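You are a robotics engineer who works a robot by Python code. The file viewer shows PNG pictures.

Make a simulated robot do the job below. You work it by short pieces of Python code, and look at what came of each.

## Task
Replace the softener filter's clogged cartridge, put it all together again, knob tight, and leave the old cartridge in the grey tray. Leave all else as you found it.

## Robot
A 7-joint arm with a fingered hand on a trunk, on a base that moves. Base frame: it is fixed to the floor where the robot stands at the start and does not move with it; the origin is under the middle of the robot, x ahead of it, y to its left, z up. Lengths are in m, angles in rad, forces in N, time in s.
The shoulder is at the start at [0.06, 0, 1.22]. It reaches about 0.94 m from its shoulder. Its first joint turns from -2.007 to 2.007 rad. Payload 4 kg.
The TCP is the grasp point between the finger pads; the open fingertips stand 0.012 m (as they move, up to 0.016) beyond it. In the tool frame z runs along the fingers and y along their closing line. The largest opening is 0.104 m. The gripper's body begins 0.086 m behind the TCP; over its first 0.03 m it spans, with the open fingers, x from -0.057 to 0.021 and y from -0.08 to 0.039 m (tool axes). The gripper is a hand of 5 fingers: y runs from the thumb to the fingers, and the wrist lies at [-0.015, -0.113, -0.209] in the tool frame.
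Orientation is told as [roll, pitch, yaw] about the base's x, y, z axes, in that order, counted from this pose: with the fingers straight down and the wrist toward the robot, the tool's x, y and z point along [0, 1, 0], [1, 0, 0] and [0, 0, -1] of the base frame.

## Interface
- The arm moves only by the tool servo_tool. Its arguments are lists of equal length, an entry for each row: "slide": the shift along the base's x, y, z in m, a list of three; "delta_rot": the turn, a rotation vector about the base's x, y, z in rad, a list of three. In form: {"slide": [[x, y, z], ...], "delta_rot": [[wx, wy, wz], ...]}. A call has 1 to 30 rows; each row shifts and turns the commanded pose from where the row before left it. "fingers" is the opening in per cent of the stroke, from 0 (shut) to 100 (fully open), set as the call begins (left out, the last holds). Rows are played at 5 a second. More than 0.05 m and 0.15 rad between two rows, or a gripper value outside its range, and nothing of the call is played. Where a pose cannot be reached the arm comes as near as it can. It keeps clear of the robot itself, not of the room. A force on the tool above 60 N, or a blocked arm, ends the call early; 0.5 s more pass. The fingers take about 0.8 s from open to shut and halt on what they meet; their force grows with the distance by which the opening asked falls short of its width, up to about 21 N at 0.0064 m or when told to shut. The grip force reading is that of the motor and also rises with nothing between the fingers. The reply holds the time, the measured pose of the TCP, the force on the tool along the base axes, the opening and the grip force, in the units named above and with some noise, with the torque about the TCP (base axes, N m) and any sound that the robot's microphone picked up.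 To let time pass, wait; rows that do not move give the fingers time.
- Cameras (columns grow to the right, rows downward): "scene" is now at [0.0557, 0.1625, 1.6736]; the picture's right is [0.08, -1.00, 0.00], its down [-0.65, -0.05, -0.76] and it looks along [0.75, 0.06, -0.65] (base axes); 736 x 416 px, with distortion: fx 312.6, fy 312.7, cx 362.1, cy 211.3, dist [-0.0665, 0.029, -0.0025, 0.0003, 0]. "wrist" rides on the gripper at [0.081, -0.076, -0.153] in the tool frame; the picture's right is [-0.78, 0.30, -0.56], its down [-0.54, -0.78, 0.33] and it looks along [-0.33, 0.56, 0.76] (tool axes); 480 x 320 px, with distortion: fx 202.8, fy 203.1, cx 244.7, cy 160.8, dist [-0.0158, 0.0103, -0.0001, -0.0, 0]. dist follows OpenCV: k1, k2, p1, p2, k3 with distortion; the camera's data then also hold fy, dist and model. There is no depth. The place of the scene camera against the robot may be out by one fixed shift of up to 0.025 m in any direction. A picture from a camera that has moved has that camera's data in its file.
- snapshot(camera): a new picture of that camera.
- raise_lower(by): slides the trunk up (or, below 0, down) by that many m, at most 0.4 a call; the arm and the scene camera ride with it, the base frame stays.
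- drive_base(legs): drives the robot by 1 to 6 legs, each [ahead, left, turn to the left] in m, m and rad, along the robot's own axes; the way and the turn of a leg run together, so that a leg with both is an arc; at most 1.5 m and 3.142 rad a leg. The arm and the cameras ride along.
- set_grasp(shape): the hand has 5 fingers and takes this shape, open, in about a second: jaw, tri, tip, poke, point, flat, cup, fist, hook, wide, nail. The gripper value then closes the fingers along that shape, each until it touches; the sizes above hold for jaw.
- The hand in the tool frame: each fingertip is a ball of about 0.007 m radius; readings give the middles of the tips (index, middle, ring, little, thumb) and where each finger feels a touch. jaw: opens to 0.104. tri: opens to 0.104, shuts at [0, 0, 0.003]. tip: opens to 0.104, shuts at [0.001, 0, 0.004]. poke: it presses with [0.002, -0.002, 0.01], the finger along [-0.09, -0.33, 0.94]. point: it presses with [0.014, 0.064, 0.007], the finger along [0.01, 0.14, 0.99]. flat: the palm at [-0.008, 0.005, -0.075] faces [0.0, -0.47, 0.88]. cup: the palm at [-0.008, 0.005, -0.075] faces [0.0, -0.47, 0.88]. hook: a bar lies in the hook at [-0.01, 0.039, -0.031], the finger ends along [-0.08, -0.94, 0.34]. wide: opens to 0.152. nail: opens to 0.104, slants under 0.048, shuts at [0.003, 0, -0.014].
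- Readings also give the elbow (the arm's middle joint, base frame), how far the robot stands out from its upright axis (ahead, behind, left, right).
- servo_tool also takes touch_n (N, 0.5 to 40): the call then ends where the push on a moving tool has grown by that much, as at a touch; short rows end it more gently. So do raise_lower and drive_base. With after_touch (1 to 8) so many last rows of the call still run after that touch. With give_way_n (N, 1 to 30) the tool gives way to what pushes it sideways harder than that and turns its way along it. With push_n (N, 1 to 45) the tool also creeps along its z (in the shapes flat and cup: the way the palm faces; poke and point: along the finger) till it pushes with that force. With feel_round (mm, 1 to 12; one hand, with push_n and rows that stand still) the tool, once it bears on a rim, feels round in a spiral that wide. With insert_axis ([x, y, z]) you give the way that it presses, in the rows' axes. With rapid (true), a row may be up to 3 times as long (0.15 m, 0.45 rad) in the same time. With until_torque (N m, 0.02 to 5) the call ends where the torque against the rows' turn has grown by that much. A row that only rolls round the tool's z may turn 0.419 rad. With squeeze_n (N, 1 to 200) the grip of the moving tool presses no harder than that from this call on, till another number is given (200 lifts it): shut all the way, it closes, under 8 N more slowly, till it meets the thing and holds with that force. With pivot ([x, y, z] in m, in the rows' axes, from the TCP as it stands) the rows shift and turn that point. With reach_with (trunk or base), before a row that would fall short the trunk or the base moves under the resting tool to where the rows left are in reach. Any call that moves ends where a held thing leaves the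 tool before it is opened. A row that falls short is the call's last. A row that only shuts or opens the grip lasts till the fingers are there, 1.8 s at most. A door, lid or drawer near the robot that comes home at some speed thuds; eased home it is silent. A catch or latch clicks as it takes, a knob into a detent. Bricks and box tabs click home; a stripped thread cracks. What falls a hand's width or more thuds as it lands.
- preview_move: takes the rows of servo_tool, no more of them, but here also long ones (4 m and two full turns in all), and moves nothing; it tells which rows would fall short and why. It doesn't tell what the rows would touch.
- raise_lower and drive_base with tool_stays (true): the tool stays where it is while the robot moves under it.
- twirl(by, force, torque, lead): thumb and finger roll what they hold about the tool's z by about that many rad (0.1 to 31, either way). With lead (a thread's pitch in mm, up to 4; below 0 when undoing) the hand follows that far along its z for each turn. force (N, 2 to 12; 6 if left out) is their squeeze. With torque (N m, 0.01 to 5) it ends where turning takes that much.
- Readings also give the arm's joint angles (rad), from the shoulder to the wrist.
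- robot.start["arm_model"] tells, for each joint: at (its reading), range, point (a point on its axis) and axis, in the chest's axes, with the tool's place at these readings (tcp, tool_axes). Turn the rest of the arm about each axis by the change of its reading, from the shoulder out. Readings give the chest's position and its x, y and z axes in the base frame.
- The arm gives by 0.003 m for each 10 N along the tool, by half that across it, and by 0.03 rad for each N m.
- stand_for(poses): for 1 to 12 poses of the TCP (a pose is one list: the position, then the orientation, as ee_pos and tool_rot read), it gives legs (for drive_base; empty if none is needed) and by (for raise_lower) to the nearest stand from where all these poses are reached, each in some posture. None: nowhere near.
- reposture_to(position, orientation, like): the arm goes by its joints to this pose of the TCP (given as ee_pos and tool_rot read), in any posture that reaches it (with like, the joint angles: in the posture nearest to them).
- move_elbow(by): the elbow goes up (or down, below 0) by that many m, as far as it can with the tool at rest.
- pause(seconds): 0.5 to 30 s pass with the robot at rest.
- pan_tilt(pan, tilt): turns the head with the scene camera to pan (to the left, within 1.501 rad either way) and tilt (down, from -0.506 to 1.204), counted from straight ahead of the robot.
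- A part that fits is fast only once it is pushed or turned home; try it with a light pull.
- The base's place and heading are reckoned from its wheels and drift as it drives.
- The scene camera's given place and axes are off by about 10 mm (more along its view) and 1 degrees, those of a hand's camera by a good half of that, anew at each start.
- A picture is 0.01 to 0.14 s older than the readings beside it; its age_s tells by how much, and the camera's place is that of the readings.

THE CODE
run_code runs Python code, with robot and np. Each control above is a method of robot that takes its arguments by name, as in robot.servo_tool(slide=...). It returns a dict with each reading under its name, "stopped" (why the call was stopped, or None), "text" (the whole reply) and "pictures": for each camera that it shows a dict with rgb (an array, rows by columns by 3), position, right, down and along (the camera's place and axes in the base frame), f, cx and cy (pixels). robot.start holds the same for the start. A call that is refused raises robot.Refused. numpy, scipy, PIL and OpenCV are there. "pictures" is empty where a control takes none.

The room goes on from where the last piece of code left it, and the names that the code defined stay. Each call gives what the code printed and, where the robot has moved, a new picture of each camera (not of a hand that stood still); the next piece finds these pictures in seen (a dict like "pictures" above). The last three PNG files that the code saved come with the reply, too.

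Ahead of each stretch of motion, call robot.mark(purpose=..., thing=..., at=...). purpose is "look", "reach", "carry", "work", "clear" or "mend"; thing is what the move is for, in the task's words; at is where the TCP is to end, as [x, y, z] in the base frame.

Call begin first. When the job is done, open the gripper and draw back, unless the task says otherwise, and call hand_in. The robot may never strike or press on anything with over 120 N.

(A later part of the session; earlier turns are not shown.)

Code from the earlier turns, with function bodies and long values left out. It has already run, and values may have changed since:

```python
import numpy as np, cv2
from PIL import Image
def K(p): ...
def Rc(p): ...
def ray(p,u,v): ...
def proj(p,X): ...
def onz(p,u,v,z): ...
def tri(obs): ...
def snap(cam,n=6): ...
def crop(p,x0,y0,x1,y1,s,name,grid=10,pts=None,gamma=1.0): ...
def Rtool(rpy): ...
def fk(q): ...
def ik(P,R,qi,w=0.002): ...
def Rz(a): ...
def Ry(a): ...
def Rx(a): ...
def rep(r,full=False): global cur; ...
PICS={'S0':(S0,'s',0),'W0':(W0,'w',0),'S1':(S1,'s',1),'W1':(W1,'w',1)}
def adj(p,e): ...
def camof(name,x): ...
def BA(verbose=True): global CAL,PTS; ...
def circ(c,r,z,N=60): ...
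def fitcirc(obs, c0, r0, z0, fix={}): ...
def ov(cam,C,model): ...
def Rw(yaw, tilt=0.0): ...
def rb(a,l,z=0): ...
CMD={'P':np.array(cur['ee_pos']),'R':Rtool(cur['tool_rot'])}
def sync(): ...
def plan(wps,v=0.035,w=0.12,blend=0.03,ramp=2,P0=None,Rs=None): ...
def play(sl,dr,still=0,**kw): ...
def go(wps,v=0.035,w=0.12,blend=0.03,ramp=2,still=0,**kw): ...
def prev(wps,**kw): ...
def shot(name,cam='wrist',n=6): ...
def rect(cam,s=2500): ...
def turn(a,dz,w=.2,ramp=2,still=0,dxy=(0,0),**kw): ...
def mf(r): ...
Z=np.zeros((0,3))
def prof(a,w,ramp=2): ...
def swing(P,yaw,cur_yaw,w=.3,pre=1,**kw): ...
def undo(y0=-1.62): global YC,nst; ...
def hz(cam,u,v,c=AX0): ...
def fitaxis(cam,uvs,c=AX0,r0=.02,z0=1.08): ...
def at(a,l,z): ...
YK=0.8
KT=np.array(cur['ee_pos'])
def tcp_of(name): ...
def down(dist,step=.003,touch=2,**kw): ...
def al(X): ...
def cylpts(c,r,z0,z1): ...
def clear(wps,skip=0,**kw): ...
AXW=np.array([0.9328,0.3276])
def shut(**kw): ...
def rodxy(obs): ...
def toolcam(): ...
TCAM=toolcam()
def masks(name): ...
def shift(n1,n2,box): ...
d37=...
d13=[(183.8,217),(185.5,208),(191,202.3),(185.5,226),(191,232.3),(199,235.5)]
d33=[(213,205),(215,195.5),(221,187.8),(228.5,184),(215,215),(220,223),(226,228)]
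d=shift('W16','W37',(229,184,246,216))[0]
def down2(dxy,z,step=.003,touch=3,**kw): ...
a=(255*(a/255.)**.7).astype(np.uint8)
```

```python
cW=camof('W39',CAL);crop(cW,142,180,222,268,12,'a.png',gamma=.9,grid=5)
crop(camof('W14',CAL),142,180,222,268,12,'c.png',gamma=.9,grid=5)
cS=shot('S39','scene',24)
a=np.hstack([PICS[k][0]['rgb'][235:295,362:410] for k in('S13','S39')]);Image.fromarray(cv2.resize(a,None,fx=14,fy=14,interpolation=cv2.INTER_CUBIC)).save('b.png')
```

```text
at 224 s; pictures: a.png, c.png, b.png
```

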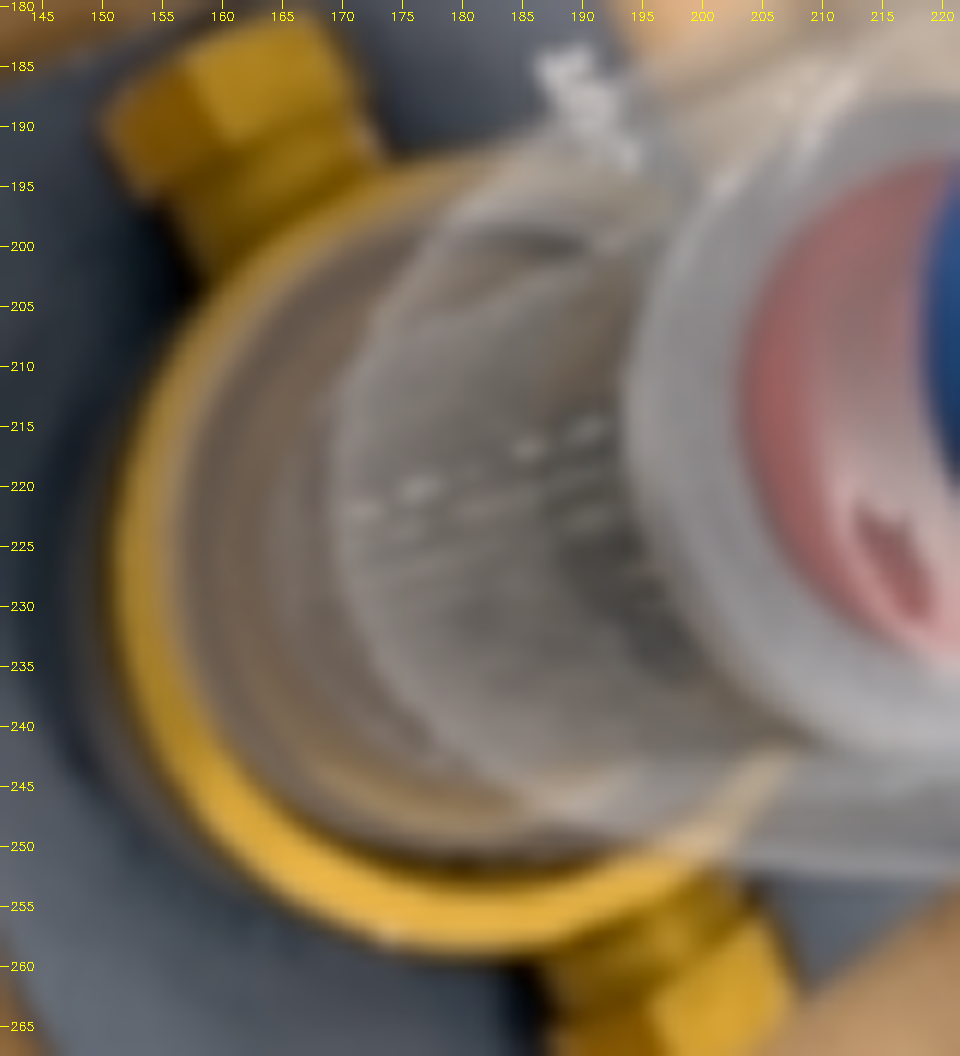

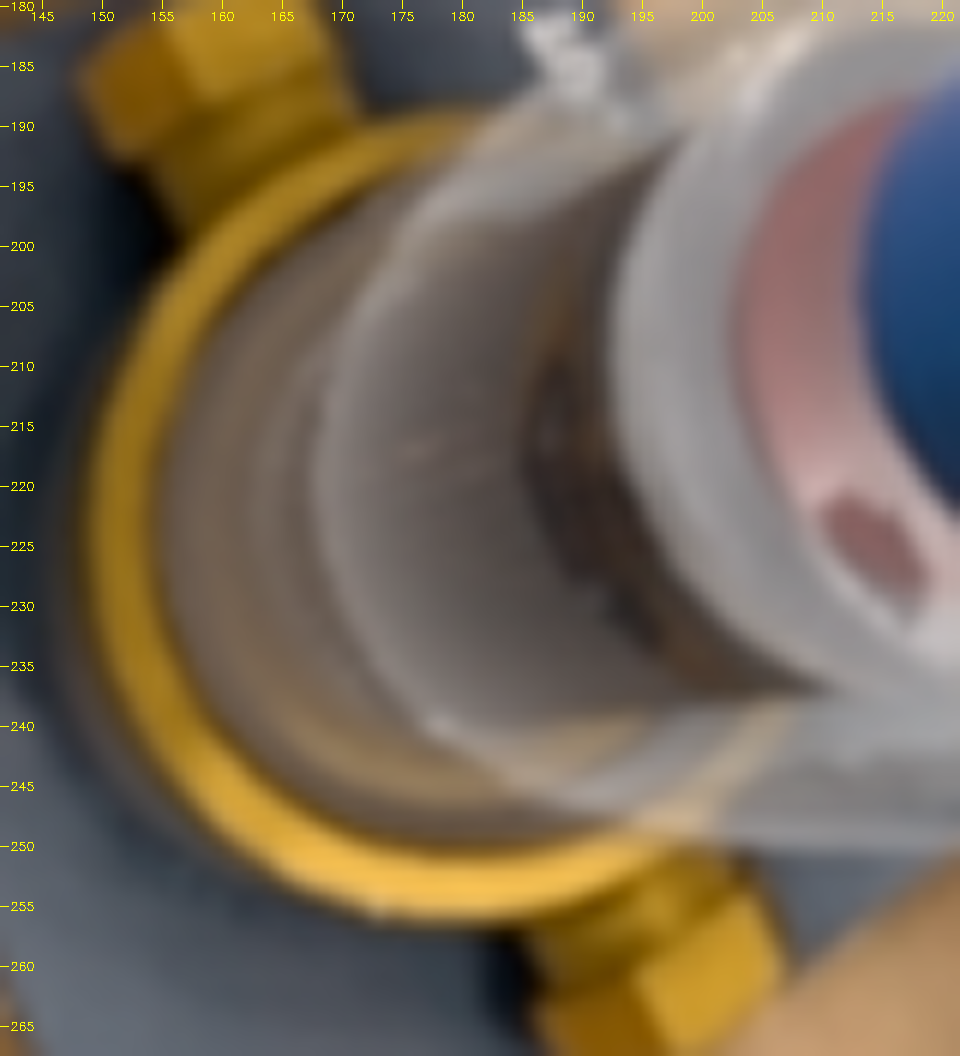

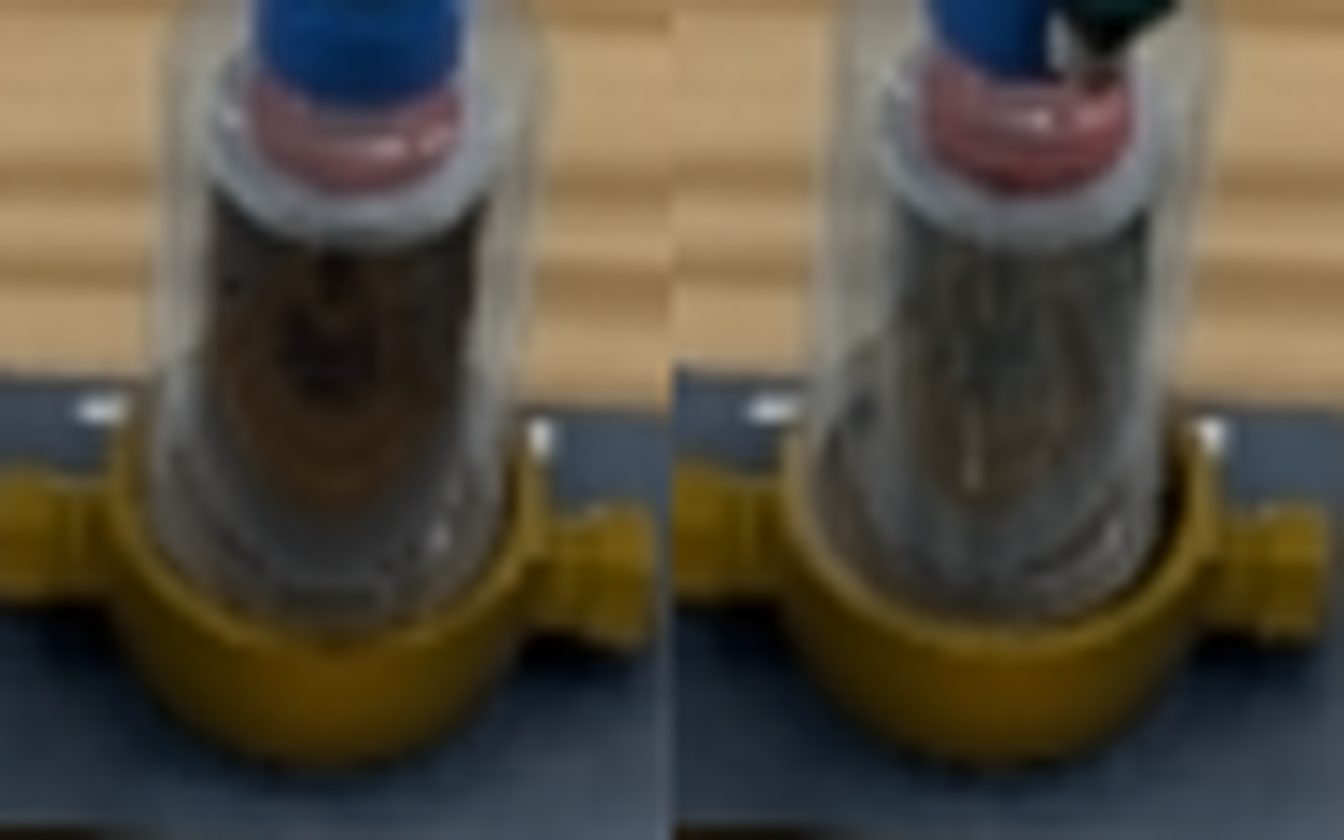

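```python
robot.mark(purpose='mend',thing='bowl',at=[0.931,0.332,1.071])
dl=-(CMD['R']@np.array([0.0042,0.0004,0]));rr=np.array([0,0,-.165]);om=np.cross(rr,dl)/(rr@rr);print(om,np.cross(om,rr))
r=play(np.array([[0,0,.002],[0,0,.001],[0,0,0]]),np.array([np.zeros(3),om/2,om/2]),still=1)
cW=shot('W40',n=12);crop(cW,142,180,222,268,11,'a.png',gamma=.9,grid=5)
cS=shot('S40','scene',24)
a=np.hstack([PICS[k][0]['rgb'][235:295,362:410] for k in('S13','S40')]);Image.fromarray(cv2.resize(a,None,fx=14,fy=14,interpolation=cv2.INTER_CUBIC)).save('b.png')
```

```text
[-0.025  -0.0055 -0.    ] [ 0.0009 -0.0041  0.    ]
t 224.7 pos [0.9307, 0.3323, 1.0805] rot [-0.025, 0.003, 0.325] F [1.4, 0.1, -2.0] T [0.03, 0.03, -0.01] open 0.0331 grip 20.9 stopped None ['touch: [[0.0063, 0.0177, 0.0024], [-0.0074, 0.0208, 0.004], -, -, [-0.0012, -0.0218, 0.0032]]', "joints allow a turn about the tool's z of: [2.793, -1.92]"]
at 225 s; pictures: scene, wrist, a.png, b.png
```

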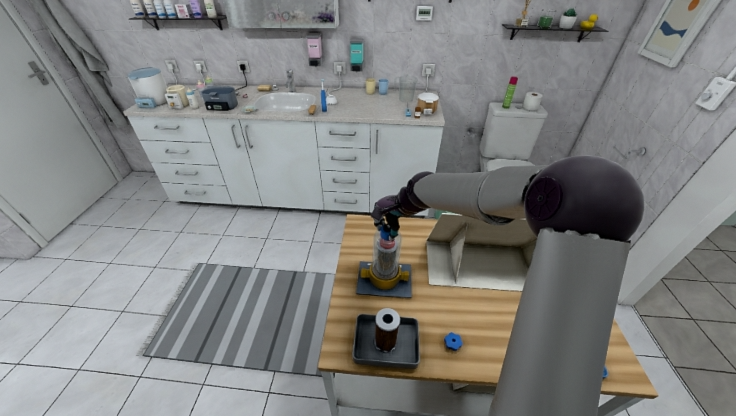

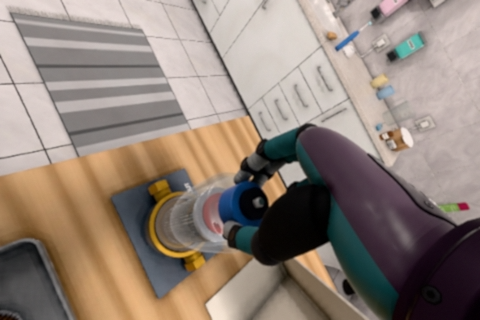

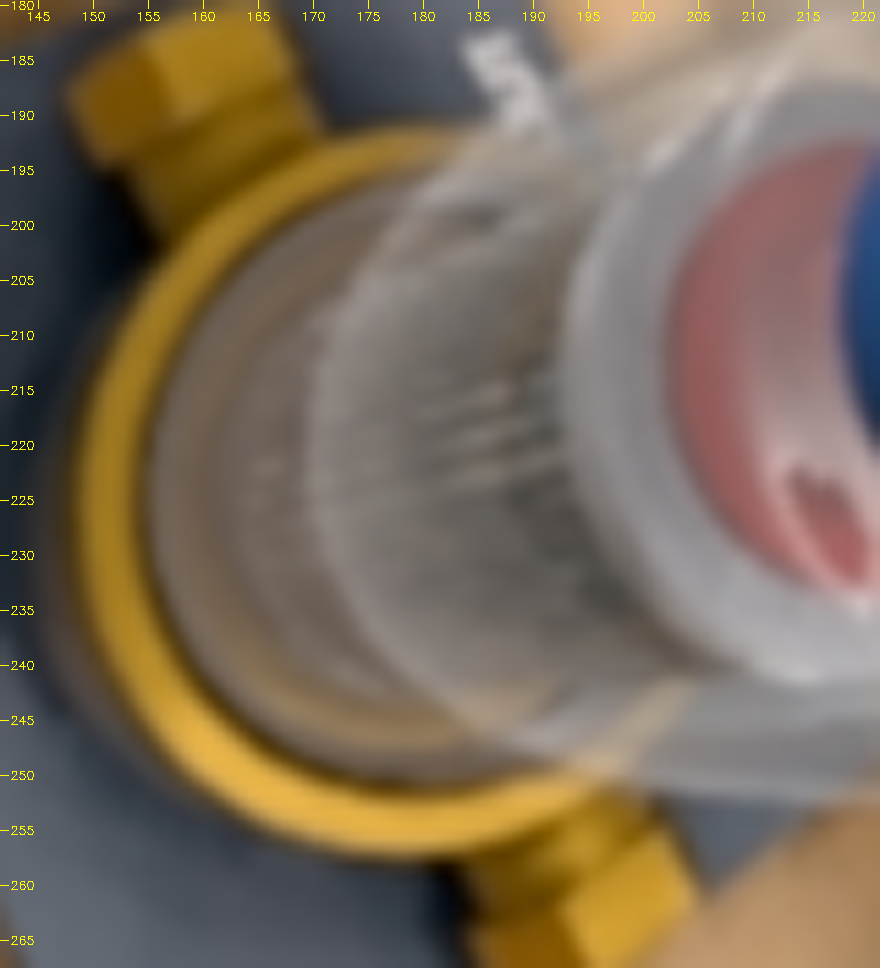

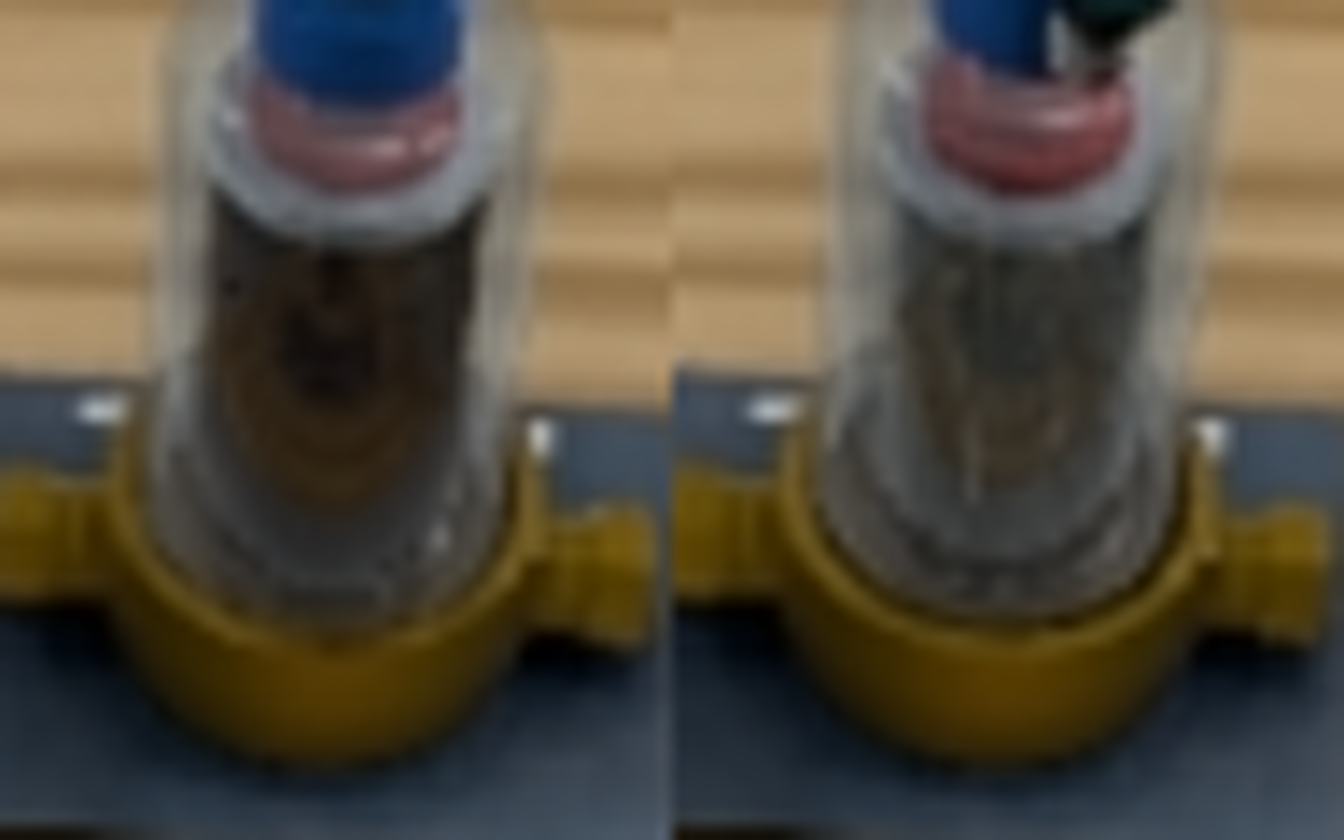

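```python
robot.mark(purpose='carry',thing='bowl',at=[0.931,0.332,1.071])
r=down2(np.zeros(2),1.060,step=.003,touch=8)
cW=shot('W41',n=16);print(tcp_of('W41')[0],CMD['P'])
a=np.hstack([PICS[k][0]['rgb'][165:265,140:280] for k in('W14','W41')]);a=(255*(a/255.)**.7).astype(np.uint8);Image.fromarray(cv2.resize(a,None,fx=5.5,fy=5.5,interpolation=cv2.INTER_CUBIC)).save('a.png')
```

```text
t 226.6 pos [0.9296, 0.3329, 1.0706] rot [-0.025, 0.003, 0.327] F [0.5, 1.1, 1.5] T [0.02, 0.02, 0.0] open 0.0331 grip 20.6 stopped stopped in row 7: the force on the tool changed by as much as was asked; the commanded pose now lies on the row's line, as far along as the tool got ['touch: [[0.0056, 0.0176, 0.0035], [-0.008, 0.0205, 0.0031], -, -, [-0.0012, -0.0204, 0.003]]', "joints allow a turn about the tool's z of: [2.793, -1.92]", "stopped in row 7: the force on the tool changed by as much as was asked; the commanded pose now lies on the row's line, as far along as the tool got"]
[0.9317 0.3323 1.0731] [0.9306 0.3324 1.0706]
at 227 s; pictures: scene, wrist, a.png
```

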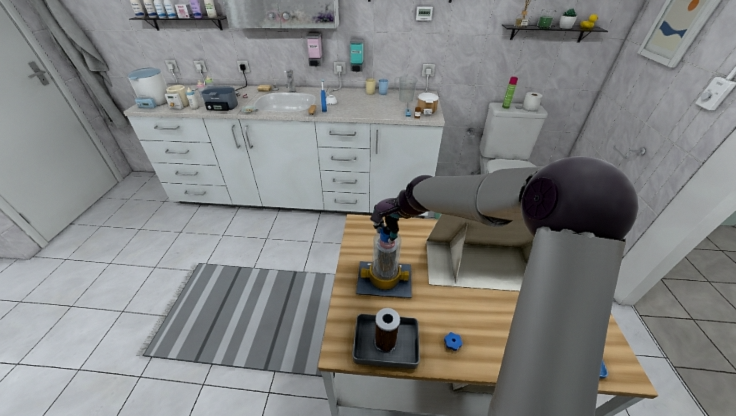

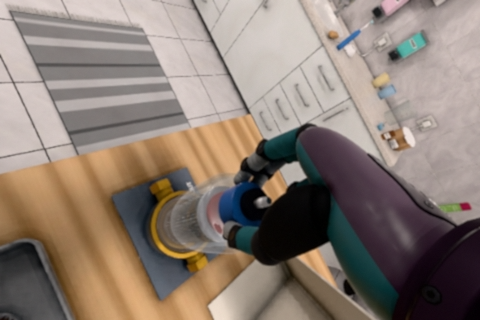

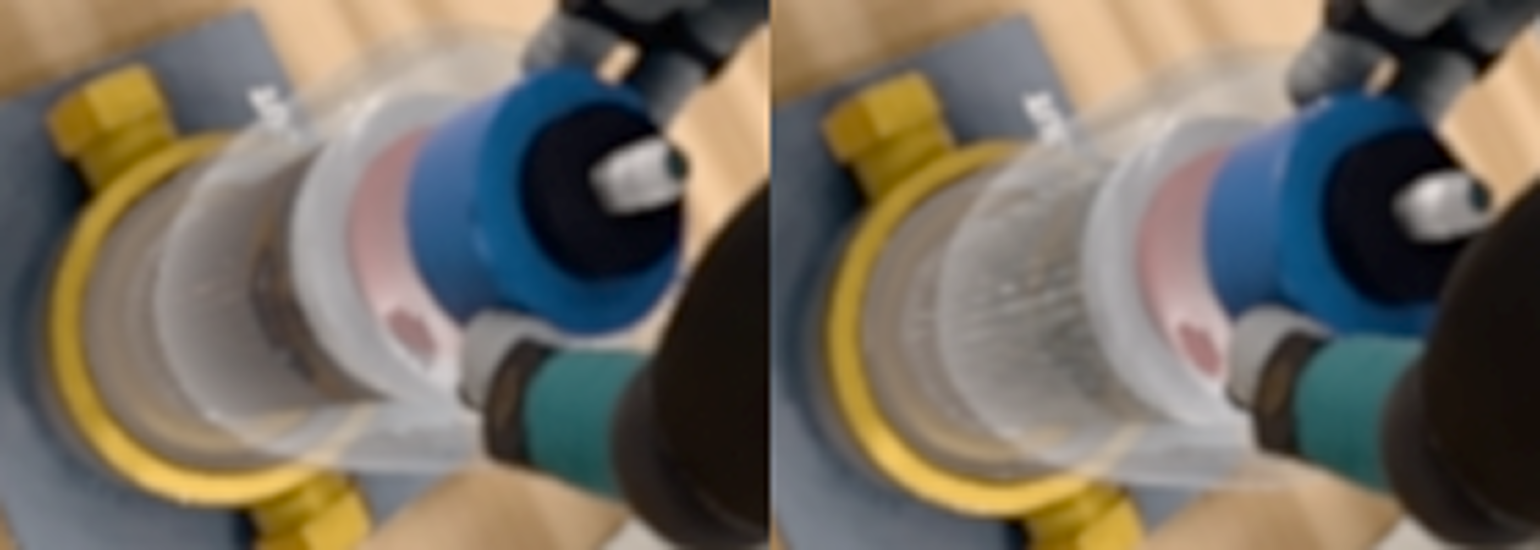

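```python
P=CMD['P'].copy();print(KT)
wps=[(P+[0,0,.065],None),(at(-0.10,-0.10,1.125),Rw(.7)),(KT+[0,0,.10],Rw(YK)),(KT+[0,0,.03],Rw(YK))]
robot.mark(purpose='clear',thing='bowl',at=wps[0][0].round(3).tolist())
r=play(Z,Z,still=1,fingers=62)
robot.mark(purpose='reach',thing='knob',at=KT.round(3).tolist())
r=go(wps,v=.036,blend=.025)
cW=shot('W42',n=12);crop(cW,180,160,280,260,9,'a.png',gamma=.7);print(tcp_of('W42')[0],CMD['P'])
cS=shot('S42','scene',16)
a=np.hstack([PICS[k][0]['rgb'][220:295,362:410] for k in('S12','S42')]);Image.fromarray(cv2.resize(a,None,fx=12,fy=12,interpolation=cv2.INTER_CUBIC)).save('b.png')
```

```text
[0.6869 0.2022 0.8785]
t 228.0 pos [0.9308, 0.3317, 1.0704] rot [-0.026, 0.005, 0.327] F [0.3, -0.2, -0.6] T [-0.01, 0.03, 0.02] open 0.0644 grip 0.1 stopped None ['mean force: [0.01, 0.34, 0.52]', "joints allow a turn about the tool's z of: [2.793, -1.92]"]
t 232.4 pos [0.6873, 0.2017, 0.9098] rot [0.001, -0.004, 0.526] F [0.0, -0.7, 0.3] T [0.0, 0.08, 0.0] open 0.0643 grip 0.1 stopped None ["joints allow a turn about the tool's z of: [6.283, -3.142]"]
[0.69   0.2021 0.9098] [0.6869 0.2022 0.9085]
at 232 s; pictures: scene, wrist, a.png, b.png
```

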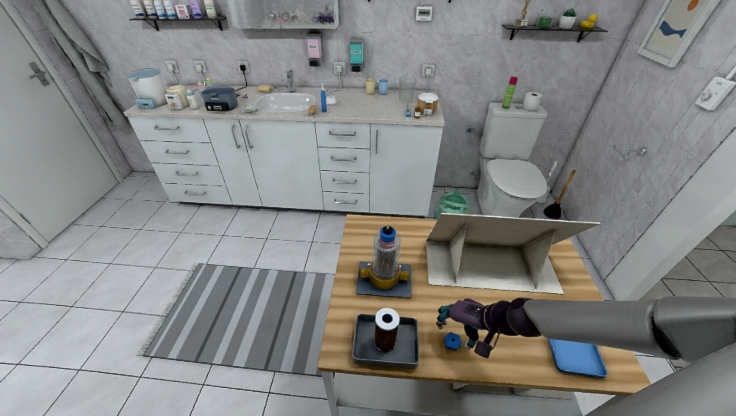

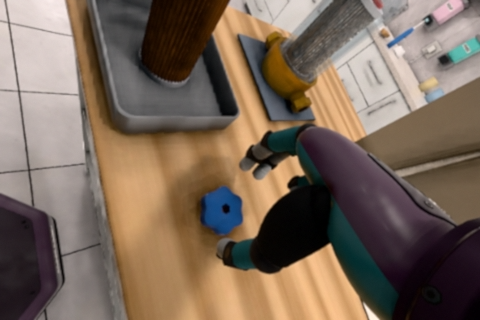

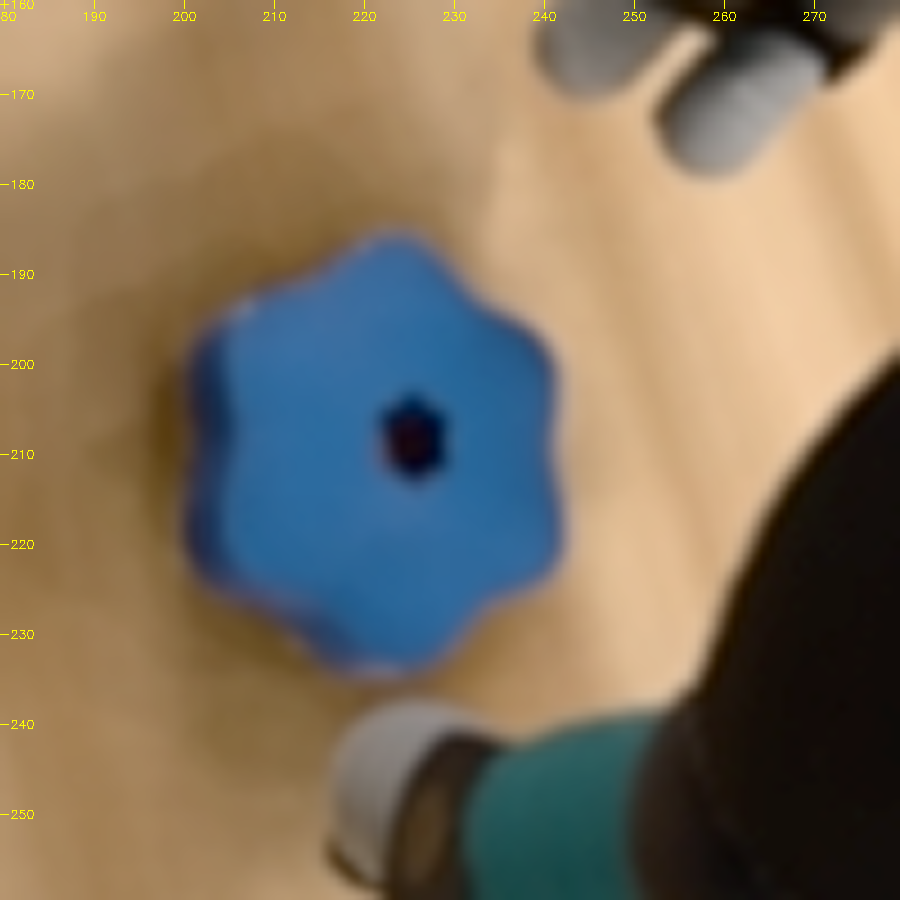

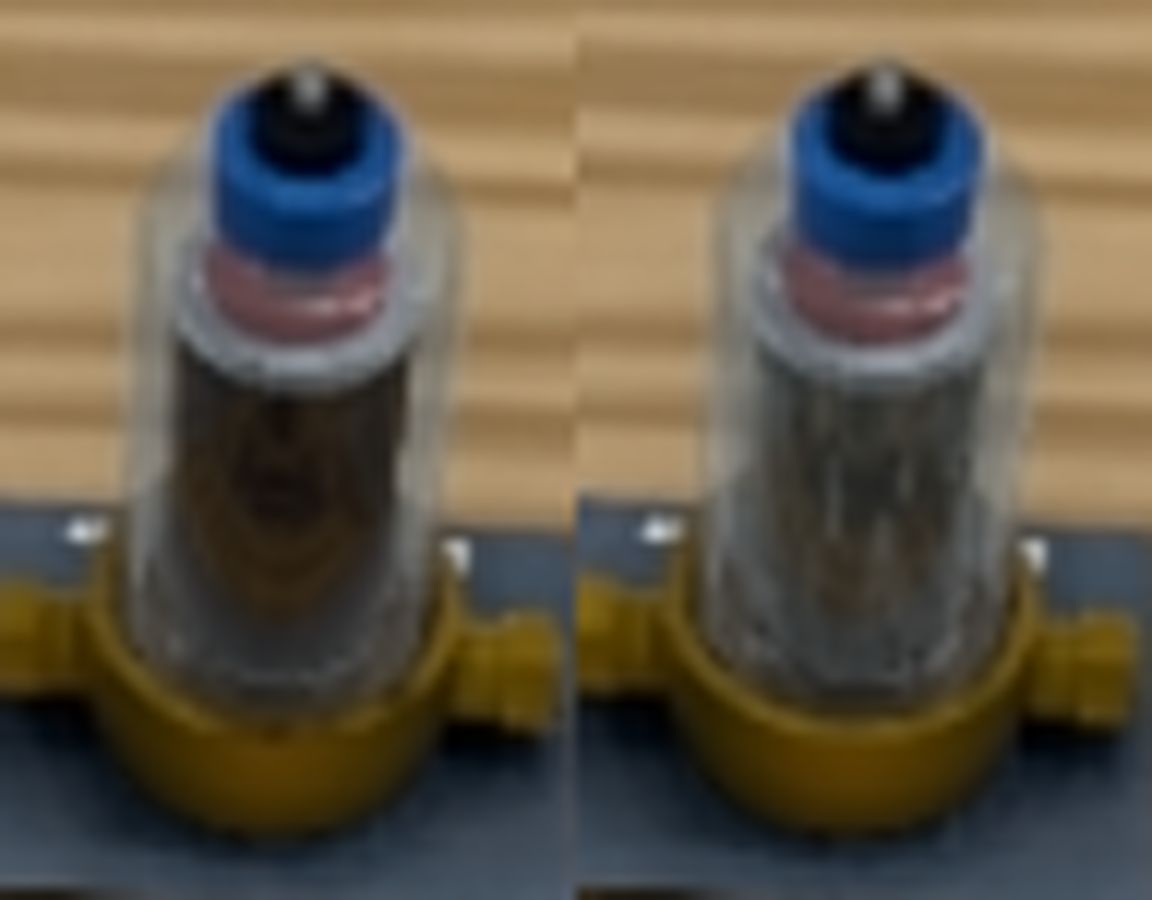

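```python
k0=onz(TCAM,243.3,200.4,-.0037);k1=onz(TCAM,225.4,208.3,.0272);print(k0,k1,CMD['R']@((k1-k0)*[1,1,0]))
d=CMD['R']@((k1-k0)*[1,1,0])*.6
P=KT+d
r=go([(P+[0,0,.015],None),(P,None)],v=.014,ramp=1)
r=shut();print(r['fingertips'])
cW=shot('W43',n=12);print(tcp_of('W43')[0],CMD['P'])
a=np.hstack([PICS[k][0]['rgb'][165:240,205:275] for k in('W12','W43')]);a=(255*(a/255.)**.7).astype(np.uint8);Image.fromarray(cv2.resize(a,None,fx=10,fy=10,interpolation=cv2.INTER_CUBIC)).save('a.png')
print(shift('W12','W43',(235,192,252,209)))
```

```text
[ 0.0038 -0.0024 -0.0037] [ 0.0037 -0.0043  0.0272] [-0.0016 -0.0011 -0.    ]
t 234.0 pos [0.687, 0.2015, 0.8794] rot [0.001, -0.004, 0.526] F [0.0, -0.5, 0.0] T [0.02, 0.01, 0.0] open 0.0643 grip 0.1 stopped None ["joints allow a turn about the tool's z of: [6.283, -3.142]"]
t 235.6 pos [0.687, 0.2015, 0.8793] rot [0.001, -0.004, 0.526] F [-0.1, -0.8, -0.8] T [0.02, 0.0, 0.0] open 0.038 grip 18.3 stopped None ['mean force: [-0.16, 0.01, 0.11]', 'touch: [[0.0071, 0.0221, 0.004], [-0.0079, 0.0199, 0.0037], -, -, [0.001, -0.0224, 0.0035]]', "joints allow a turn about the tool's z of: [6.283, -3.142]"]
[[0.0075, 0.0257, 0.0036], [-0.0082, 0.0241, 0.0037], [-0.025, -0.0069, -0.0582], [-0.0363, -0.0078, -0.0648], [-0.0002, -0.0268, 0.0029]]
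[0.6885 0.2    0.8806] [0.6859 0.2015 0.8785]
(array([-0.25, -0.5 ]), 0.993)
at 236 s; pictures: scene, wrist, a.png
```

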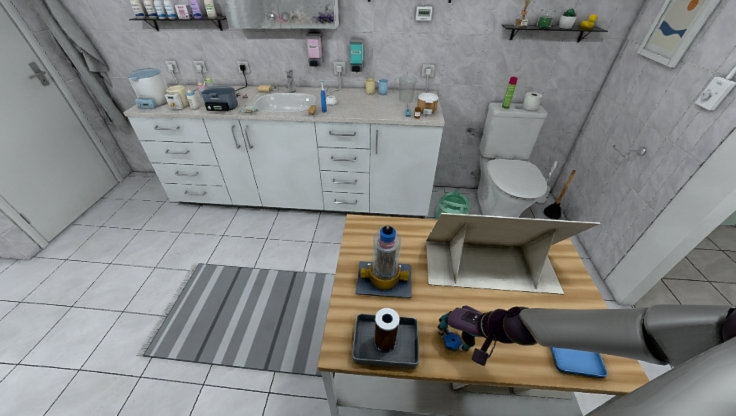

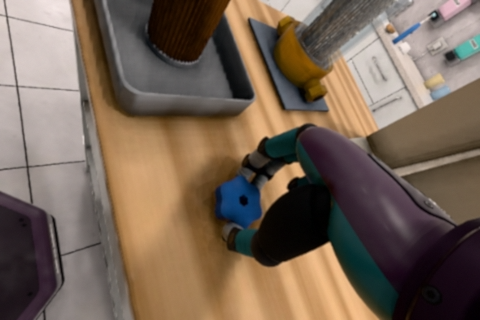

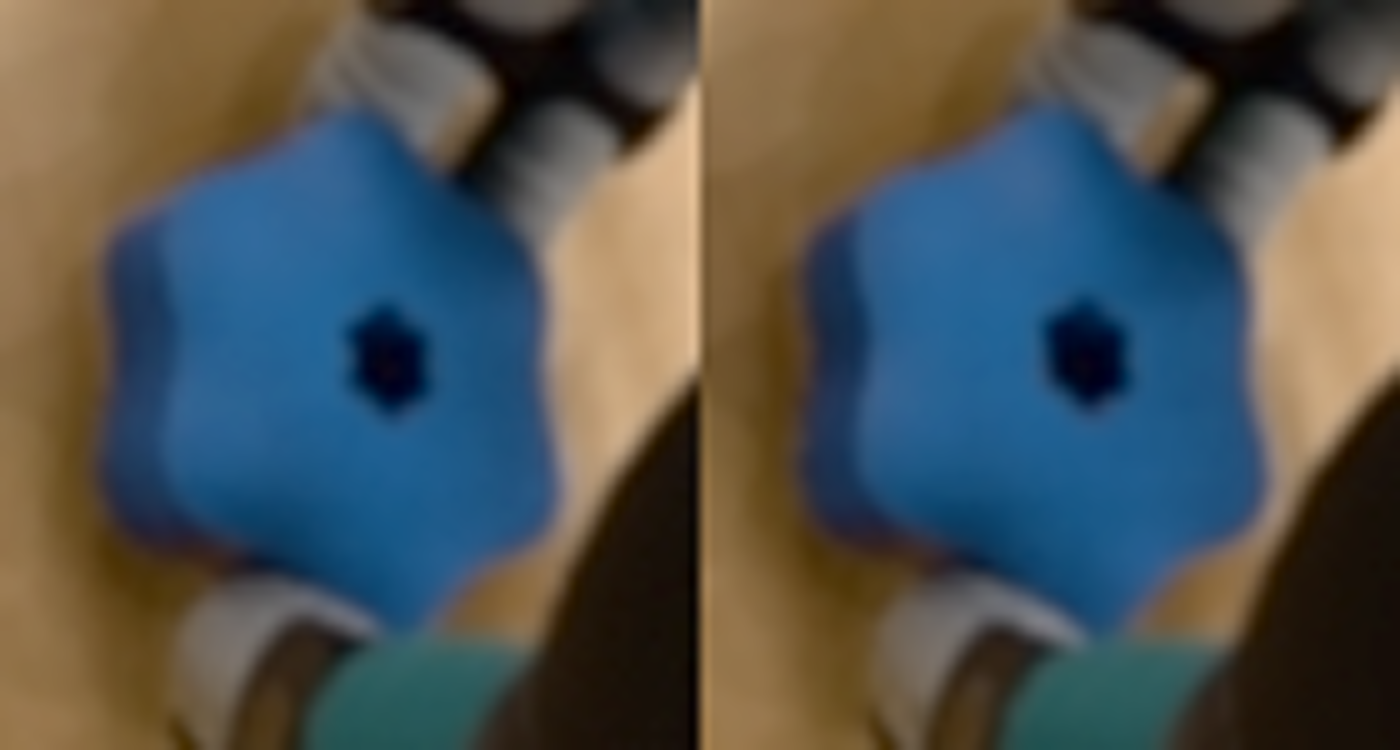

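```python
YS=1.5416
HK=np.array([0.9343,0.3275,1.138])
robot.mark(purpose='carry',thing='knob',at=[0.934,0.3275,1.112])
P=CMD['P'].copy()
wps=[(P+[0,0,.09],None),(at(-0.10,-0.09,1.15),Rw(1.25)),(HK+[0,0,.015],Rw(YS)),(HK,None)]
clear(wps)
r=go(wps,v=.035,ramp=3)
cW=shot('W44',n=16);crop(cW,180,165,275,250,11,'a.png',gamma=.7,grid=5);print(tcp_of('W44')[0],CMD['P'])
cS=shot('S44','scene',16);crop(cS,365,198,412,250,16,'b.png',gamma=.7,grid=5)
```

```text
stand [12.8 13.5 14.5 13.2 11.9 10.7  9.9  9.8  9.6  9.9  9.5  8.1  7.3  7.1  7.6  7.6]
bowl [ 5.3  5.7  5.8  5.7  6.   7.4  9.1 11.2 13.5 15.8 18.2 20.6 22.7 24.9 26.  25.6]
t 240.2 pos [0.9335, 0.327, 1.1375] rot [-0.002, -0.003, 1.264] F [-0.2, -0.4, 0.1] T [-0.02, 0.01, -0.01] open 0.034 grip 21.4 stopped None ['touch: [[0.0091, 0.0214, 0.0042], [-0.0079, 0.0192, 0.0047], -, -, [0.0009, -0.0225, 0.0028]]', "joints allow a turn about the tool's z of: [3.491, -0.698]"]
[0.9355 0.3278 1.1389] [0.9343 0.3275 1.138 ]
at 240 s; pictures: scene, wrist, a.png, b.png
```

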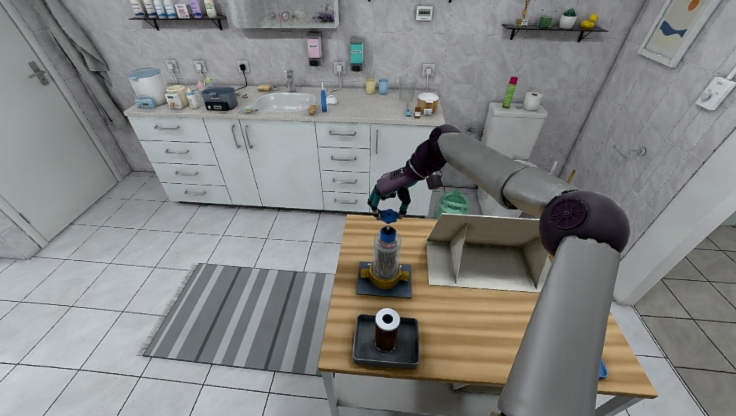

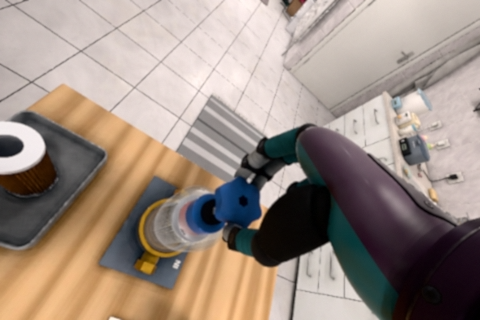

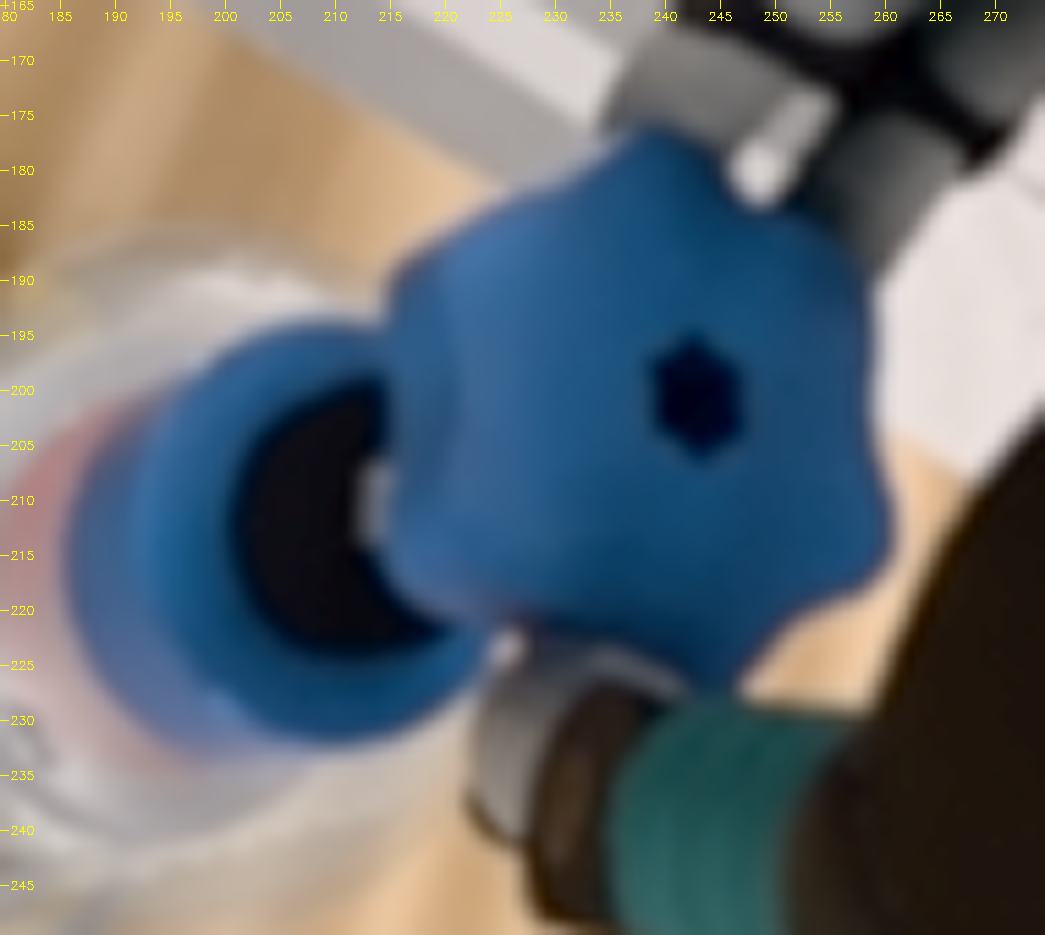

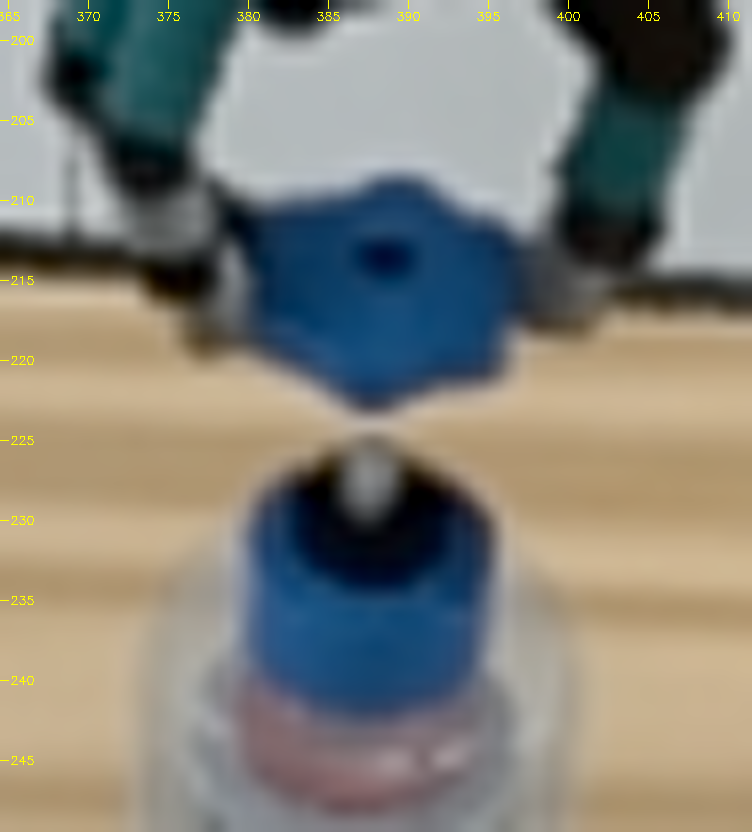

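```python
cW=camof('W44',CAL);cS=camof('S44',CAL)
print('knob hole',tri([(cW,242.9,200.7),(cS,388.5,213.5)]),rodxy([(cW,242.9,200.7),(cS,388.5,213.5)]))
print('rod',rodxy([(cW,213.5,210.5),(cS,387.6,227.3)]))
nt=[(191.8,213),(194,203),(200,196.5),(209,193.5),(193.5,222),(199,228.5),(209,232.3),(218,230)]
wt=[(200,212),(202,205),(207,200.7),(213,198.7),(202,219),(207,223.3),(213,224.3),(219,222.5)]
ntS=[(379.8,231),(381,228),(395.3,231),(393.5,228),(383,235),(388,236.3),(393,234.5)]
print('neck',fitcirc([(cW,np.array(nt)),(cS,np.array(ntS))],AXW,.021,1.076))
print('washer',fitcirc([(cW,np.array(wt))],AXW,.013,1.079,fix={3:1.079}))
c11=camof('W11',CAL);s11=camof('S11',CAL)
print('W11 knob',tri([(c11,242.7,200),(s11,388.8,209.5)]),'rod',rodxy([(c11,210,213.3),(s11,387.6,227)]))
c10=camof('W10',CAL);s10=camof('S10',CAL);print('W10 knob on rod',tri([(c10,245,201.3),(s10,388,220.2)]))
```

```text
knob hole (array([0.9329, 0.3275, 1.1401]), [array([ 0.6, -0.3]), array([0.1, 0.2])]) (array([0.9335, 0.3276]), array([ 0., -0.]))
rod (array([0.9331, 0.3278]), array([-0.,  0.]))
neck (array([0.9307, 0.326 , 0.0212, 1.0777]), np.float64(0.5547275456435377))
washer (array([0.9321, 0.3266, 0.014 , 1.079 ]), np.float64(0.3365948997740046))
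W11 knob (array([0.9291, 0.3286, 1.1567]), [array([ 0.4, -0.2]), array([0.1, 0.1])]) rod (array([0.9328, 0.3279]), array([0., 0.]))
W10 knob on rod (array([0.933 , 0.3277, 1.1161]), [array([ 0.2, -0.1]), array([0.1, 0.1])])
at 240 s; pictures: none, as the robot has not moved
```

```python
r=down2(np.zeros(2),1.102,step=.003,touch=3.5)
cW=shot('W45',n=16);print(tcp_of('W45')[0],CMD['P'])
a=np.hstack([PICS[k][0]['rgb'][170:245,180:270] for k in('W10','W45')]);a=(255*(a/255.)**.7).astype(np.uint8);Image.fromarray(cv2.resize(a,None,fx=8.5,fy=8.5,interpolation=cv2.INTER_CUBIC)).save('a.png')
cS=shot('S45','scene',16)
a=np.hstack([PICS[k][0]['rgb'][205:255,365:410] for k in('S9','S45')]);Image.fromarray(cv2.resize(a,None,fx=14,fy=14,interpolation=cv2.INTER_CUBIC)).save('b.png')
```

```text
t 243.2 pos [0.9345, 0.327, 1.1097] rot [-0.002, -0.005, 1.264] F [2.0, -0.7, 0.2] T [0.0, 0.01, 0.07] open 0.034 grip 20.9 stopped stopped in row 13: the force on the tool changed by as much as was asked; the commanded pose now lies on the row's line, as far along as the tool got ['touch: [[0.0088, 0.021, 0.0046], [-0.0084, 0.0193, 0.0039], -, -, [0.0007, -0.0228, 0.0039]]', "joints allow a turn about the tool's z of: [3.665, -0.873]", "stopped in row 13: the force on the tool changed by as much as was asked; the commanded pose now lies on the row's line, as far along as the tool got"]
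[0.9369 0.3276 1.11  ] [0.9343 0.3275 1.1097]
at 243 s; pictures: scene, wrist, a.png, b.png
```

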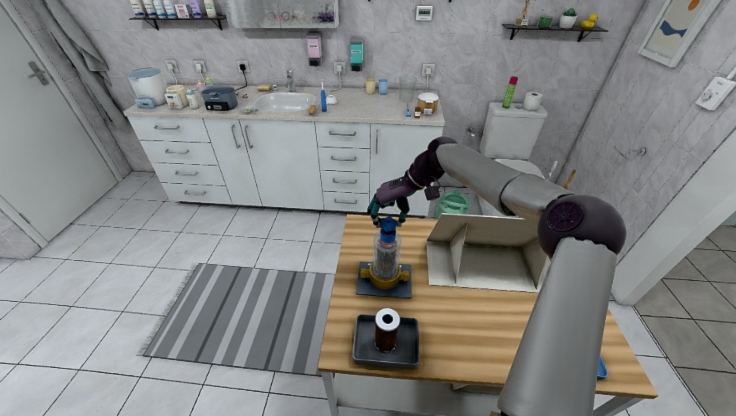

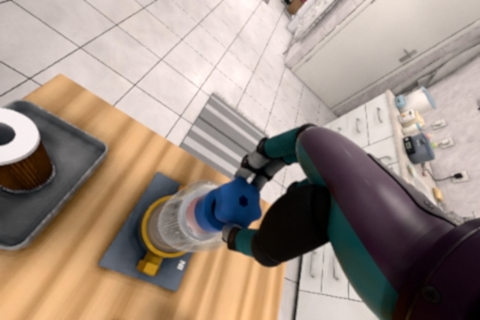

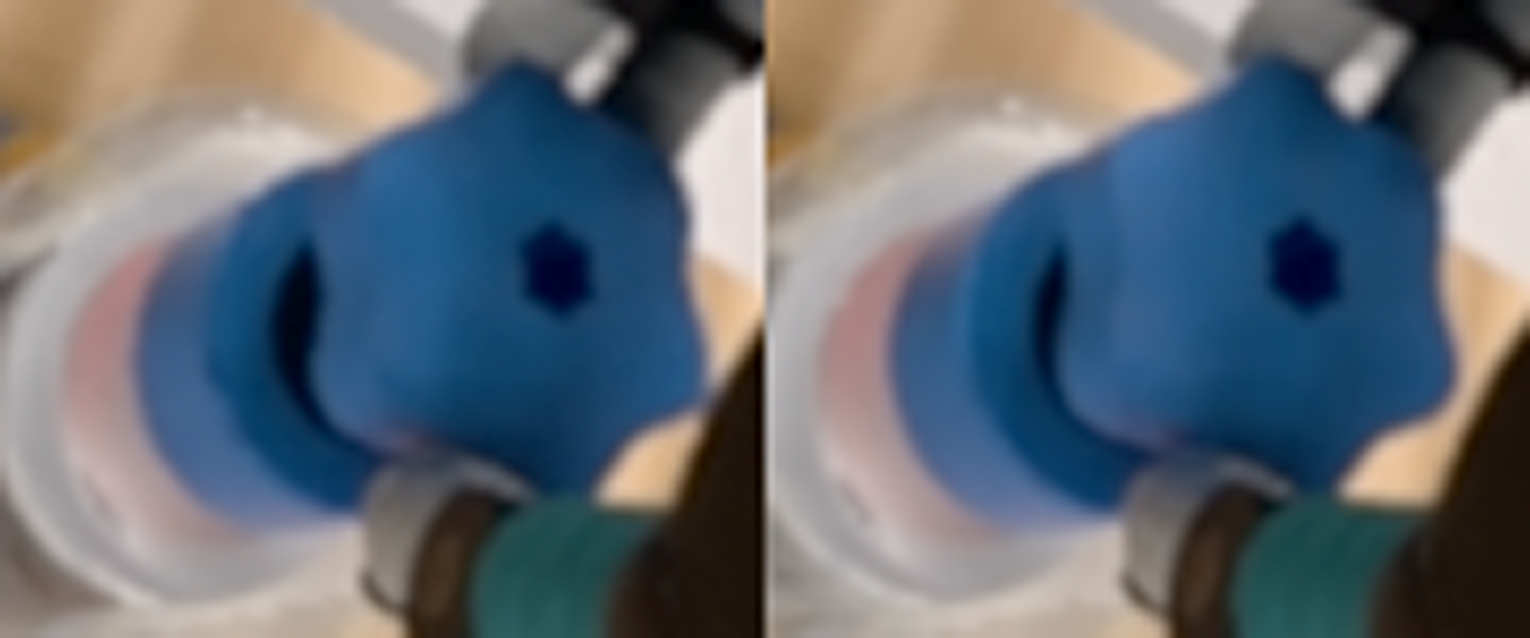

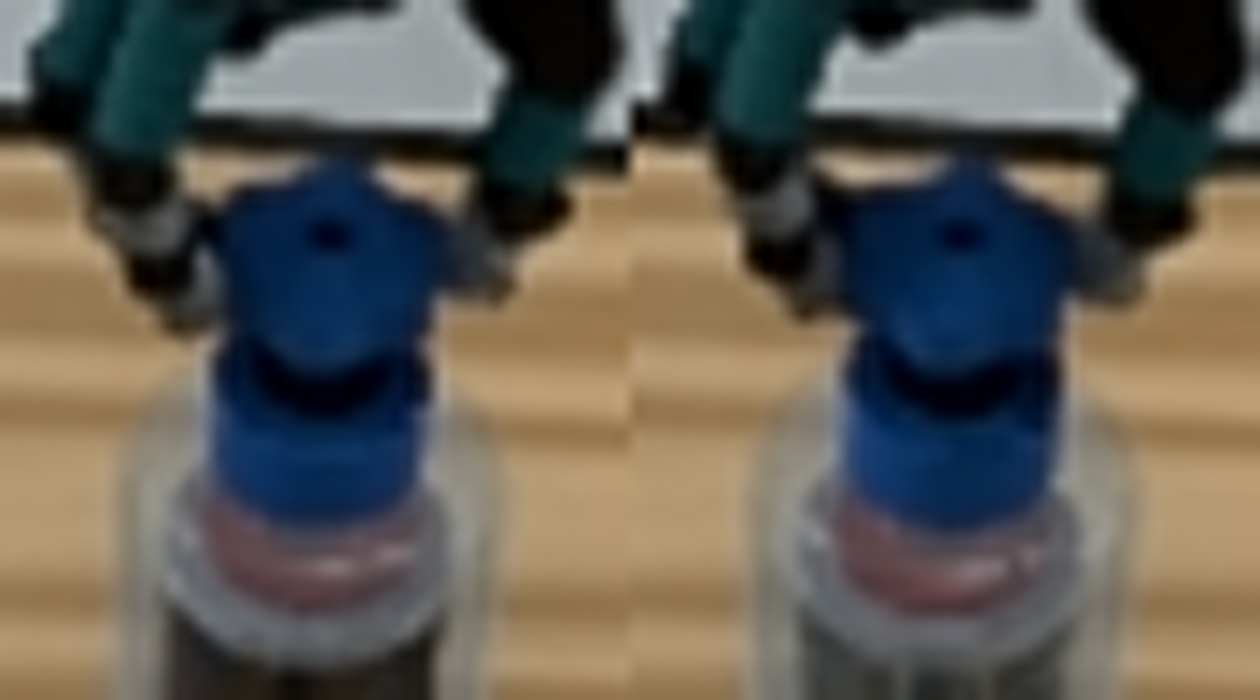

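```python
robot.mark(purpose='work',thing='knob',at=[0.932,0.328,1.105])
YC=YS
r=turn(-np.pi,-.0025,w=.2,dxy=(-.002,.0003),until_torque=.4)
if not r['stopped']:
    YC-=np.pi
    r=play(np.array([[0,0,.002],[0,0,.002]]),np.zeros((2,3)),still=3)
cW=shot('W46',n=10);crop(cW,180,130,310,270,7,'a.png',gamma=.7);print(CMD['P'],YC)
```

```text
t 247.3 pos [0.9301, 0.3266, 1.1078] rot [-0.004, -0.003, -1.874] F [-4.9, -0.2, 6.7] T [-0.05, 0.0, 0.03] open 0.0342 grip 20.7 stopped None ['touch: [[0.0067, 0.0219, 0.0045], [-0.0073, 0.0193, 0.0031], -, -, [0.0023, -0.0234, 0.0031]]', "joints allow a turn about the tool's z of: [0.524, -4.014]"]
t 248.6 pos [0.9304, 0.3266, 1.1083] rot [-0.006, -0.001, -1.877] F [-6.0, -0.5, -0.8] T [-0.04, 0.02, -0.01] open 0.0345 grip 21.2 stopped None ['mean force: [-6.41, -0.52, -0.33]', 'touch: [[0.0075, 0.0213, 0.0038], [-0.0077, 0.0194, 0.0037], -, -, [0.0008, -0.0222, 0.0028]]', "joints allow a turn about the tool's z of: [0.524, -4.014]"]
[0.9323 0.3278 1.1112] -1.599992653589793
at 249 s; pictures: scene, wrist, a.png
```

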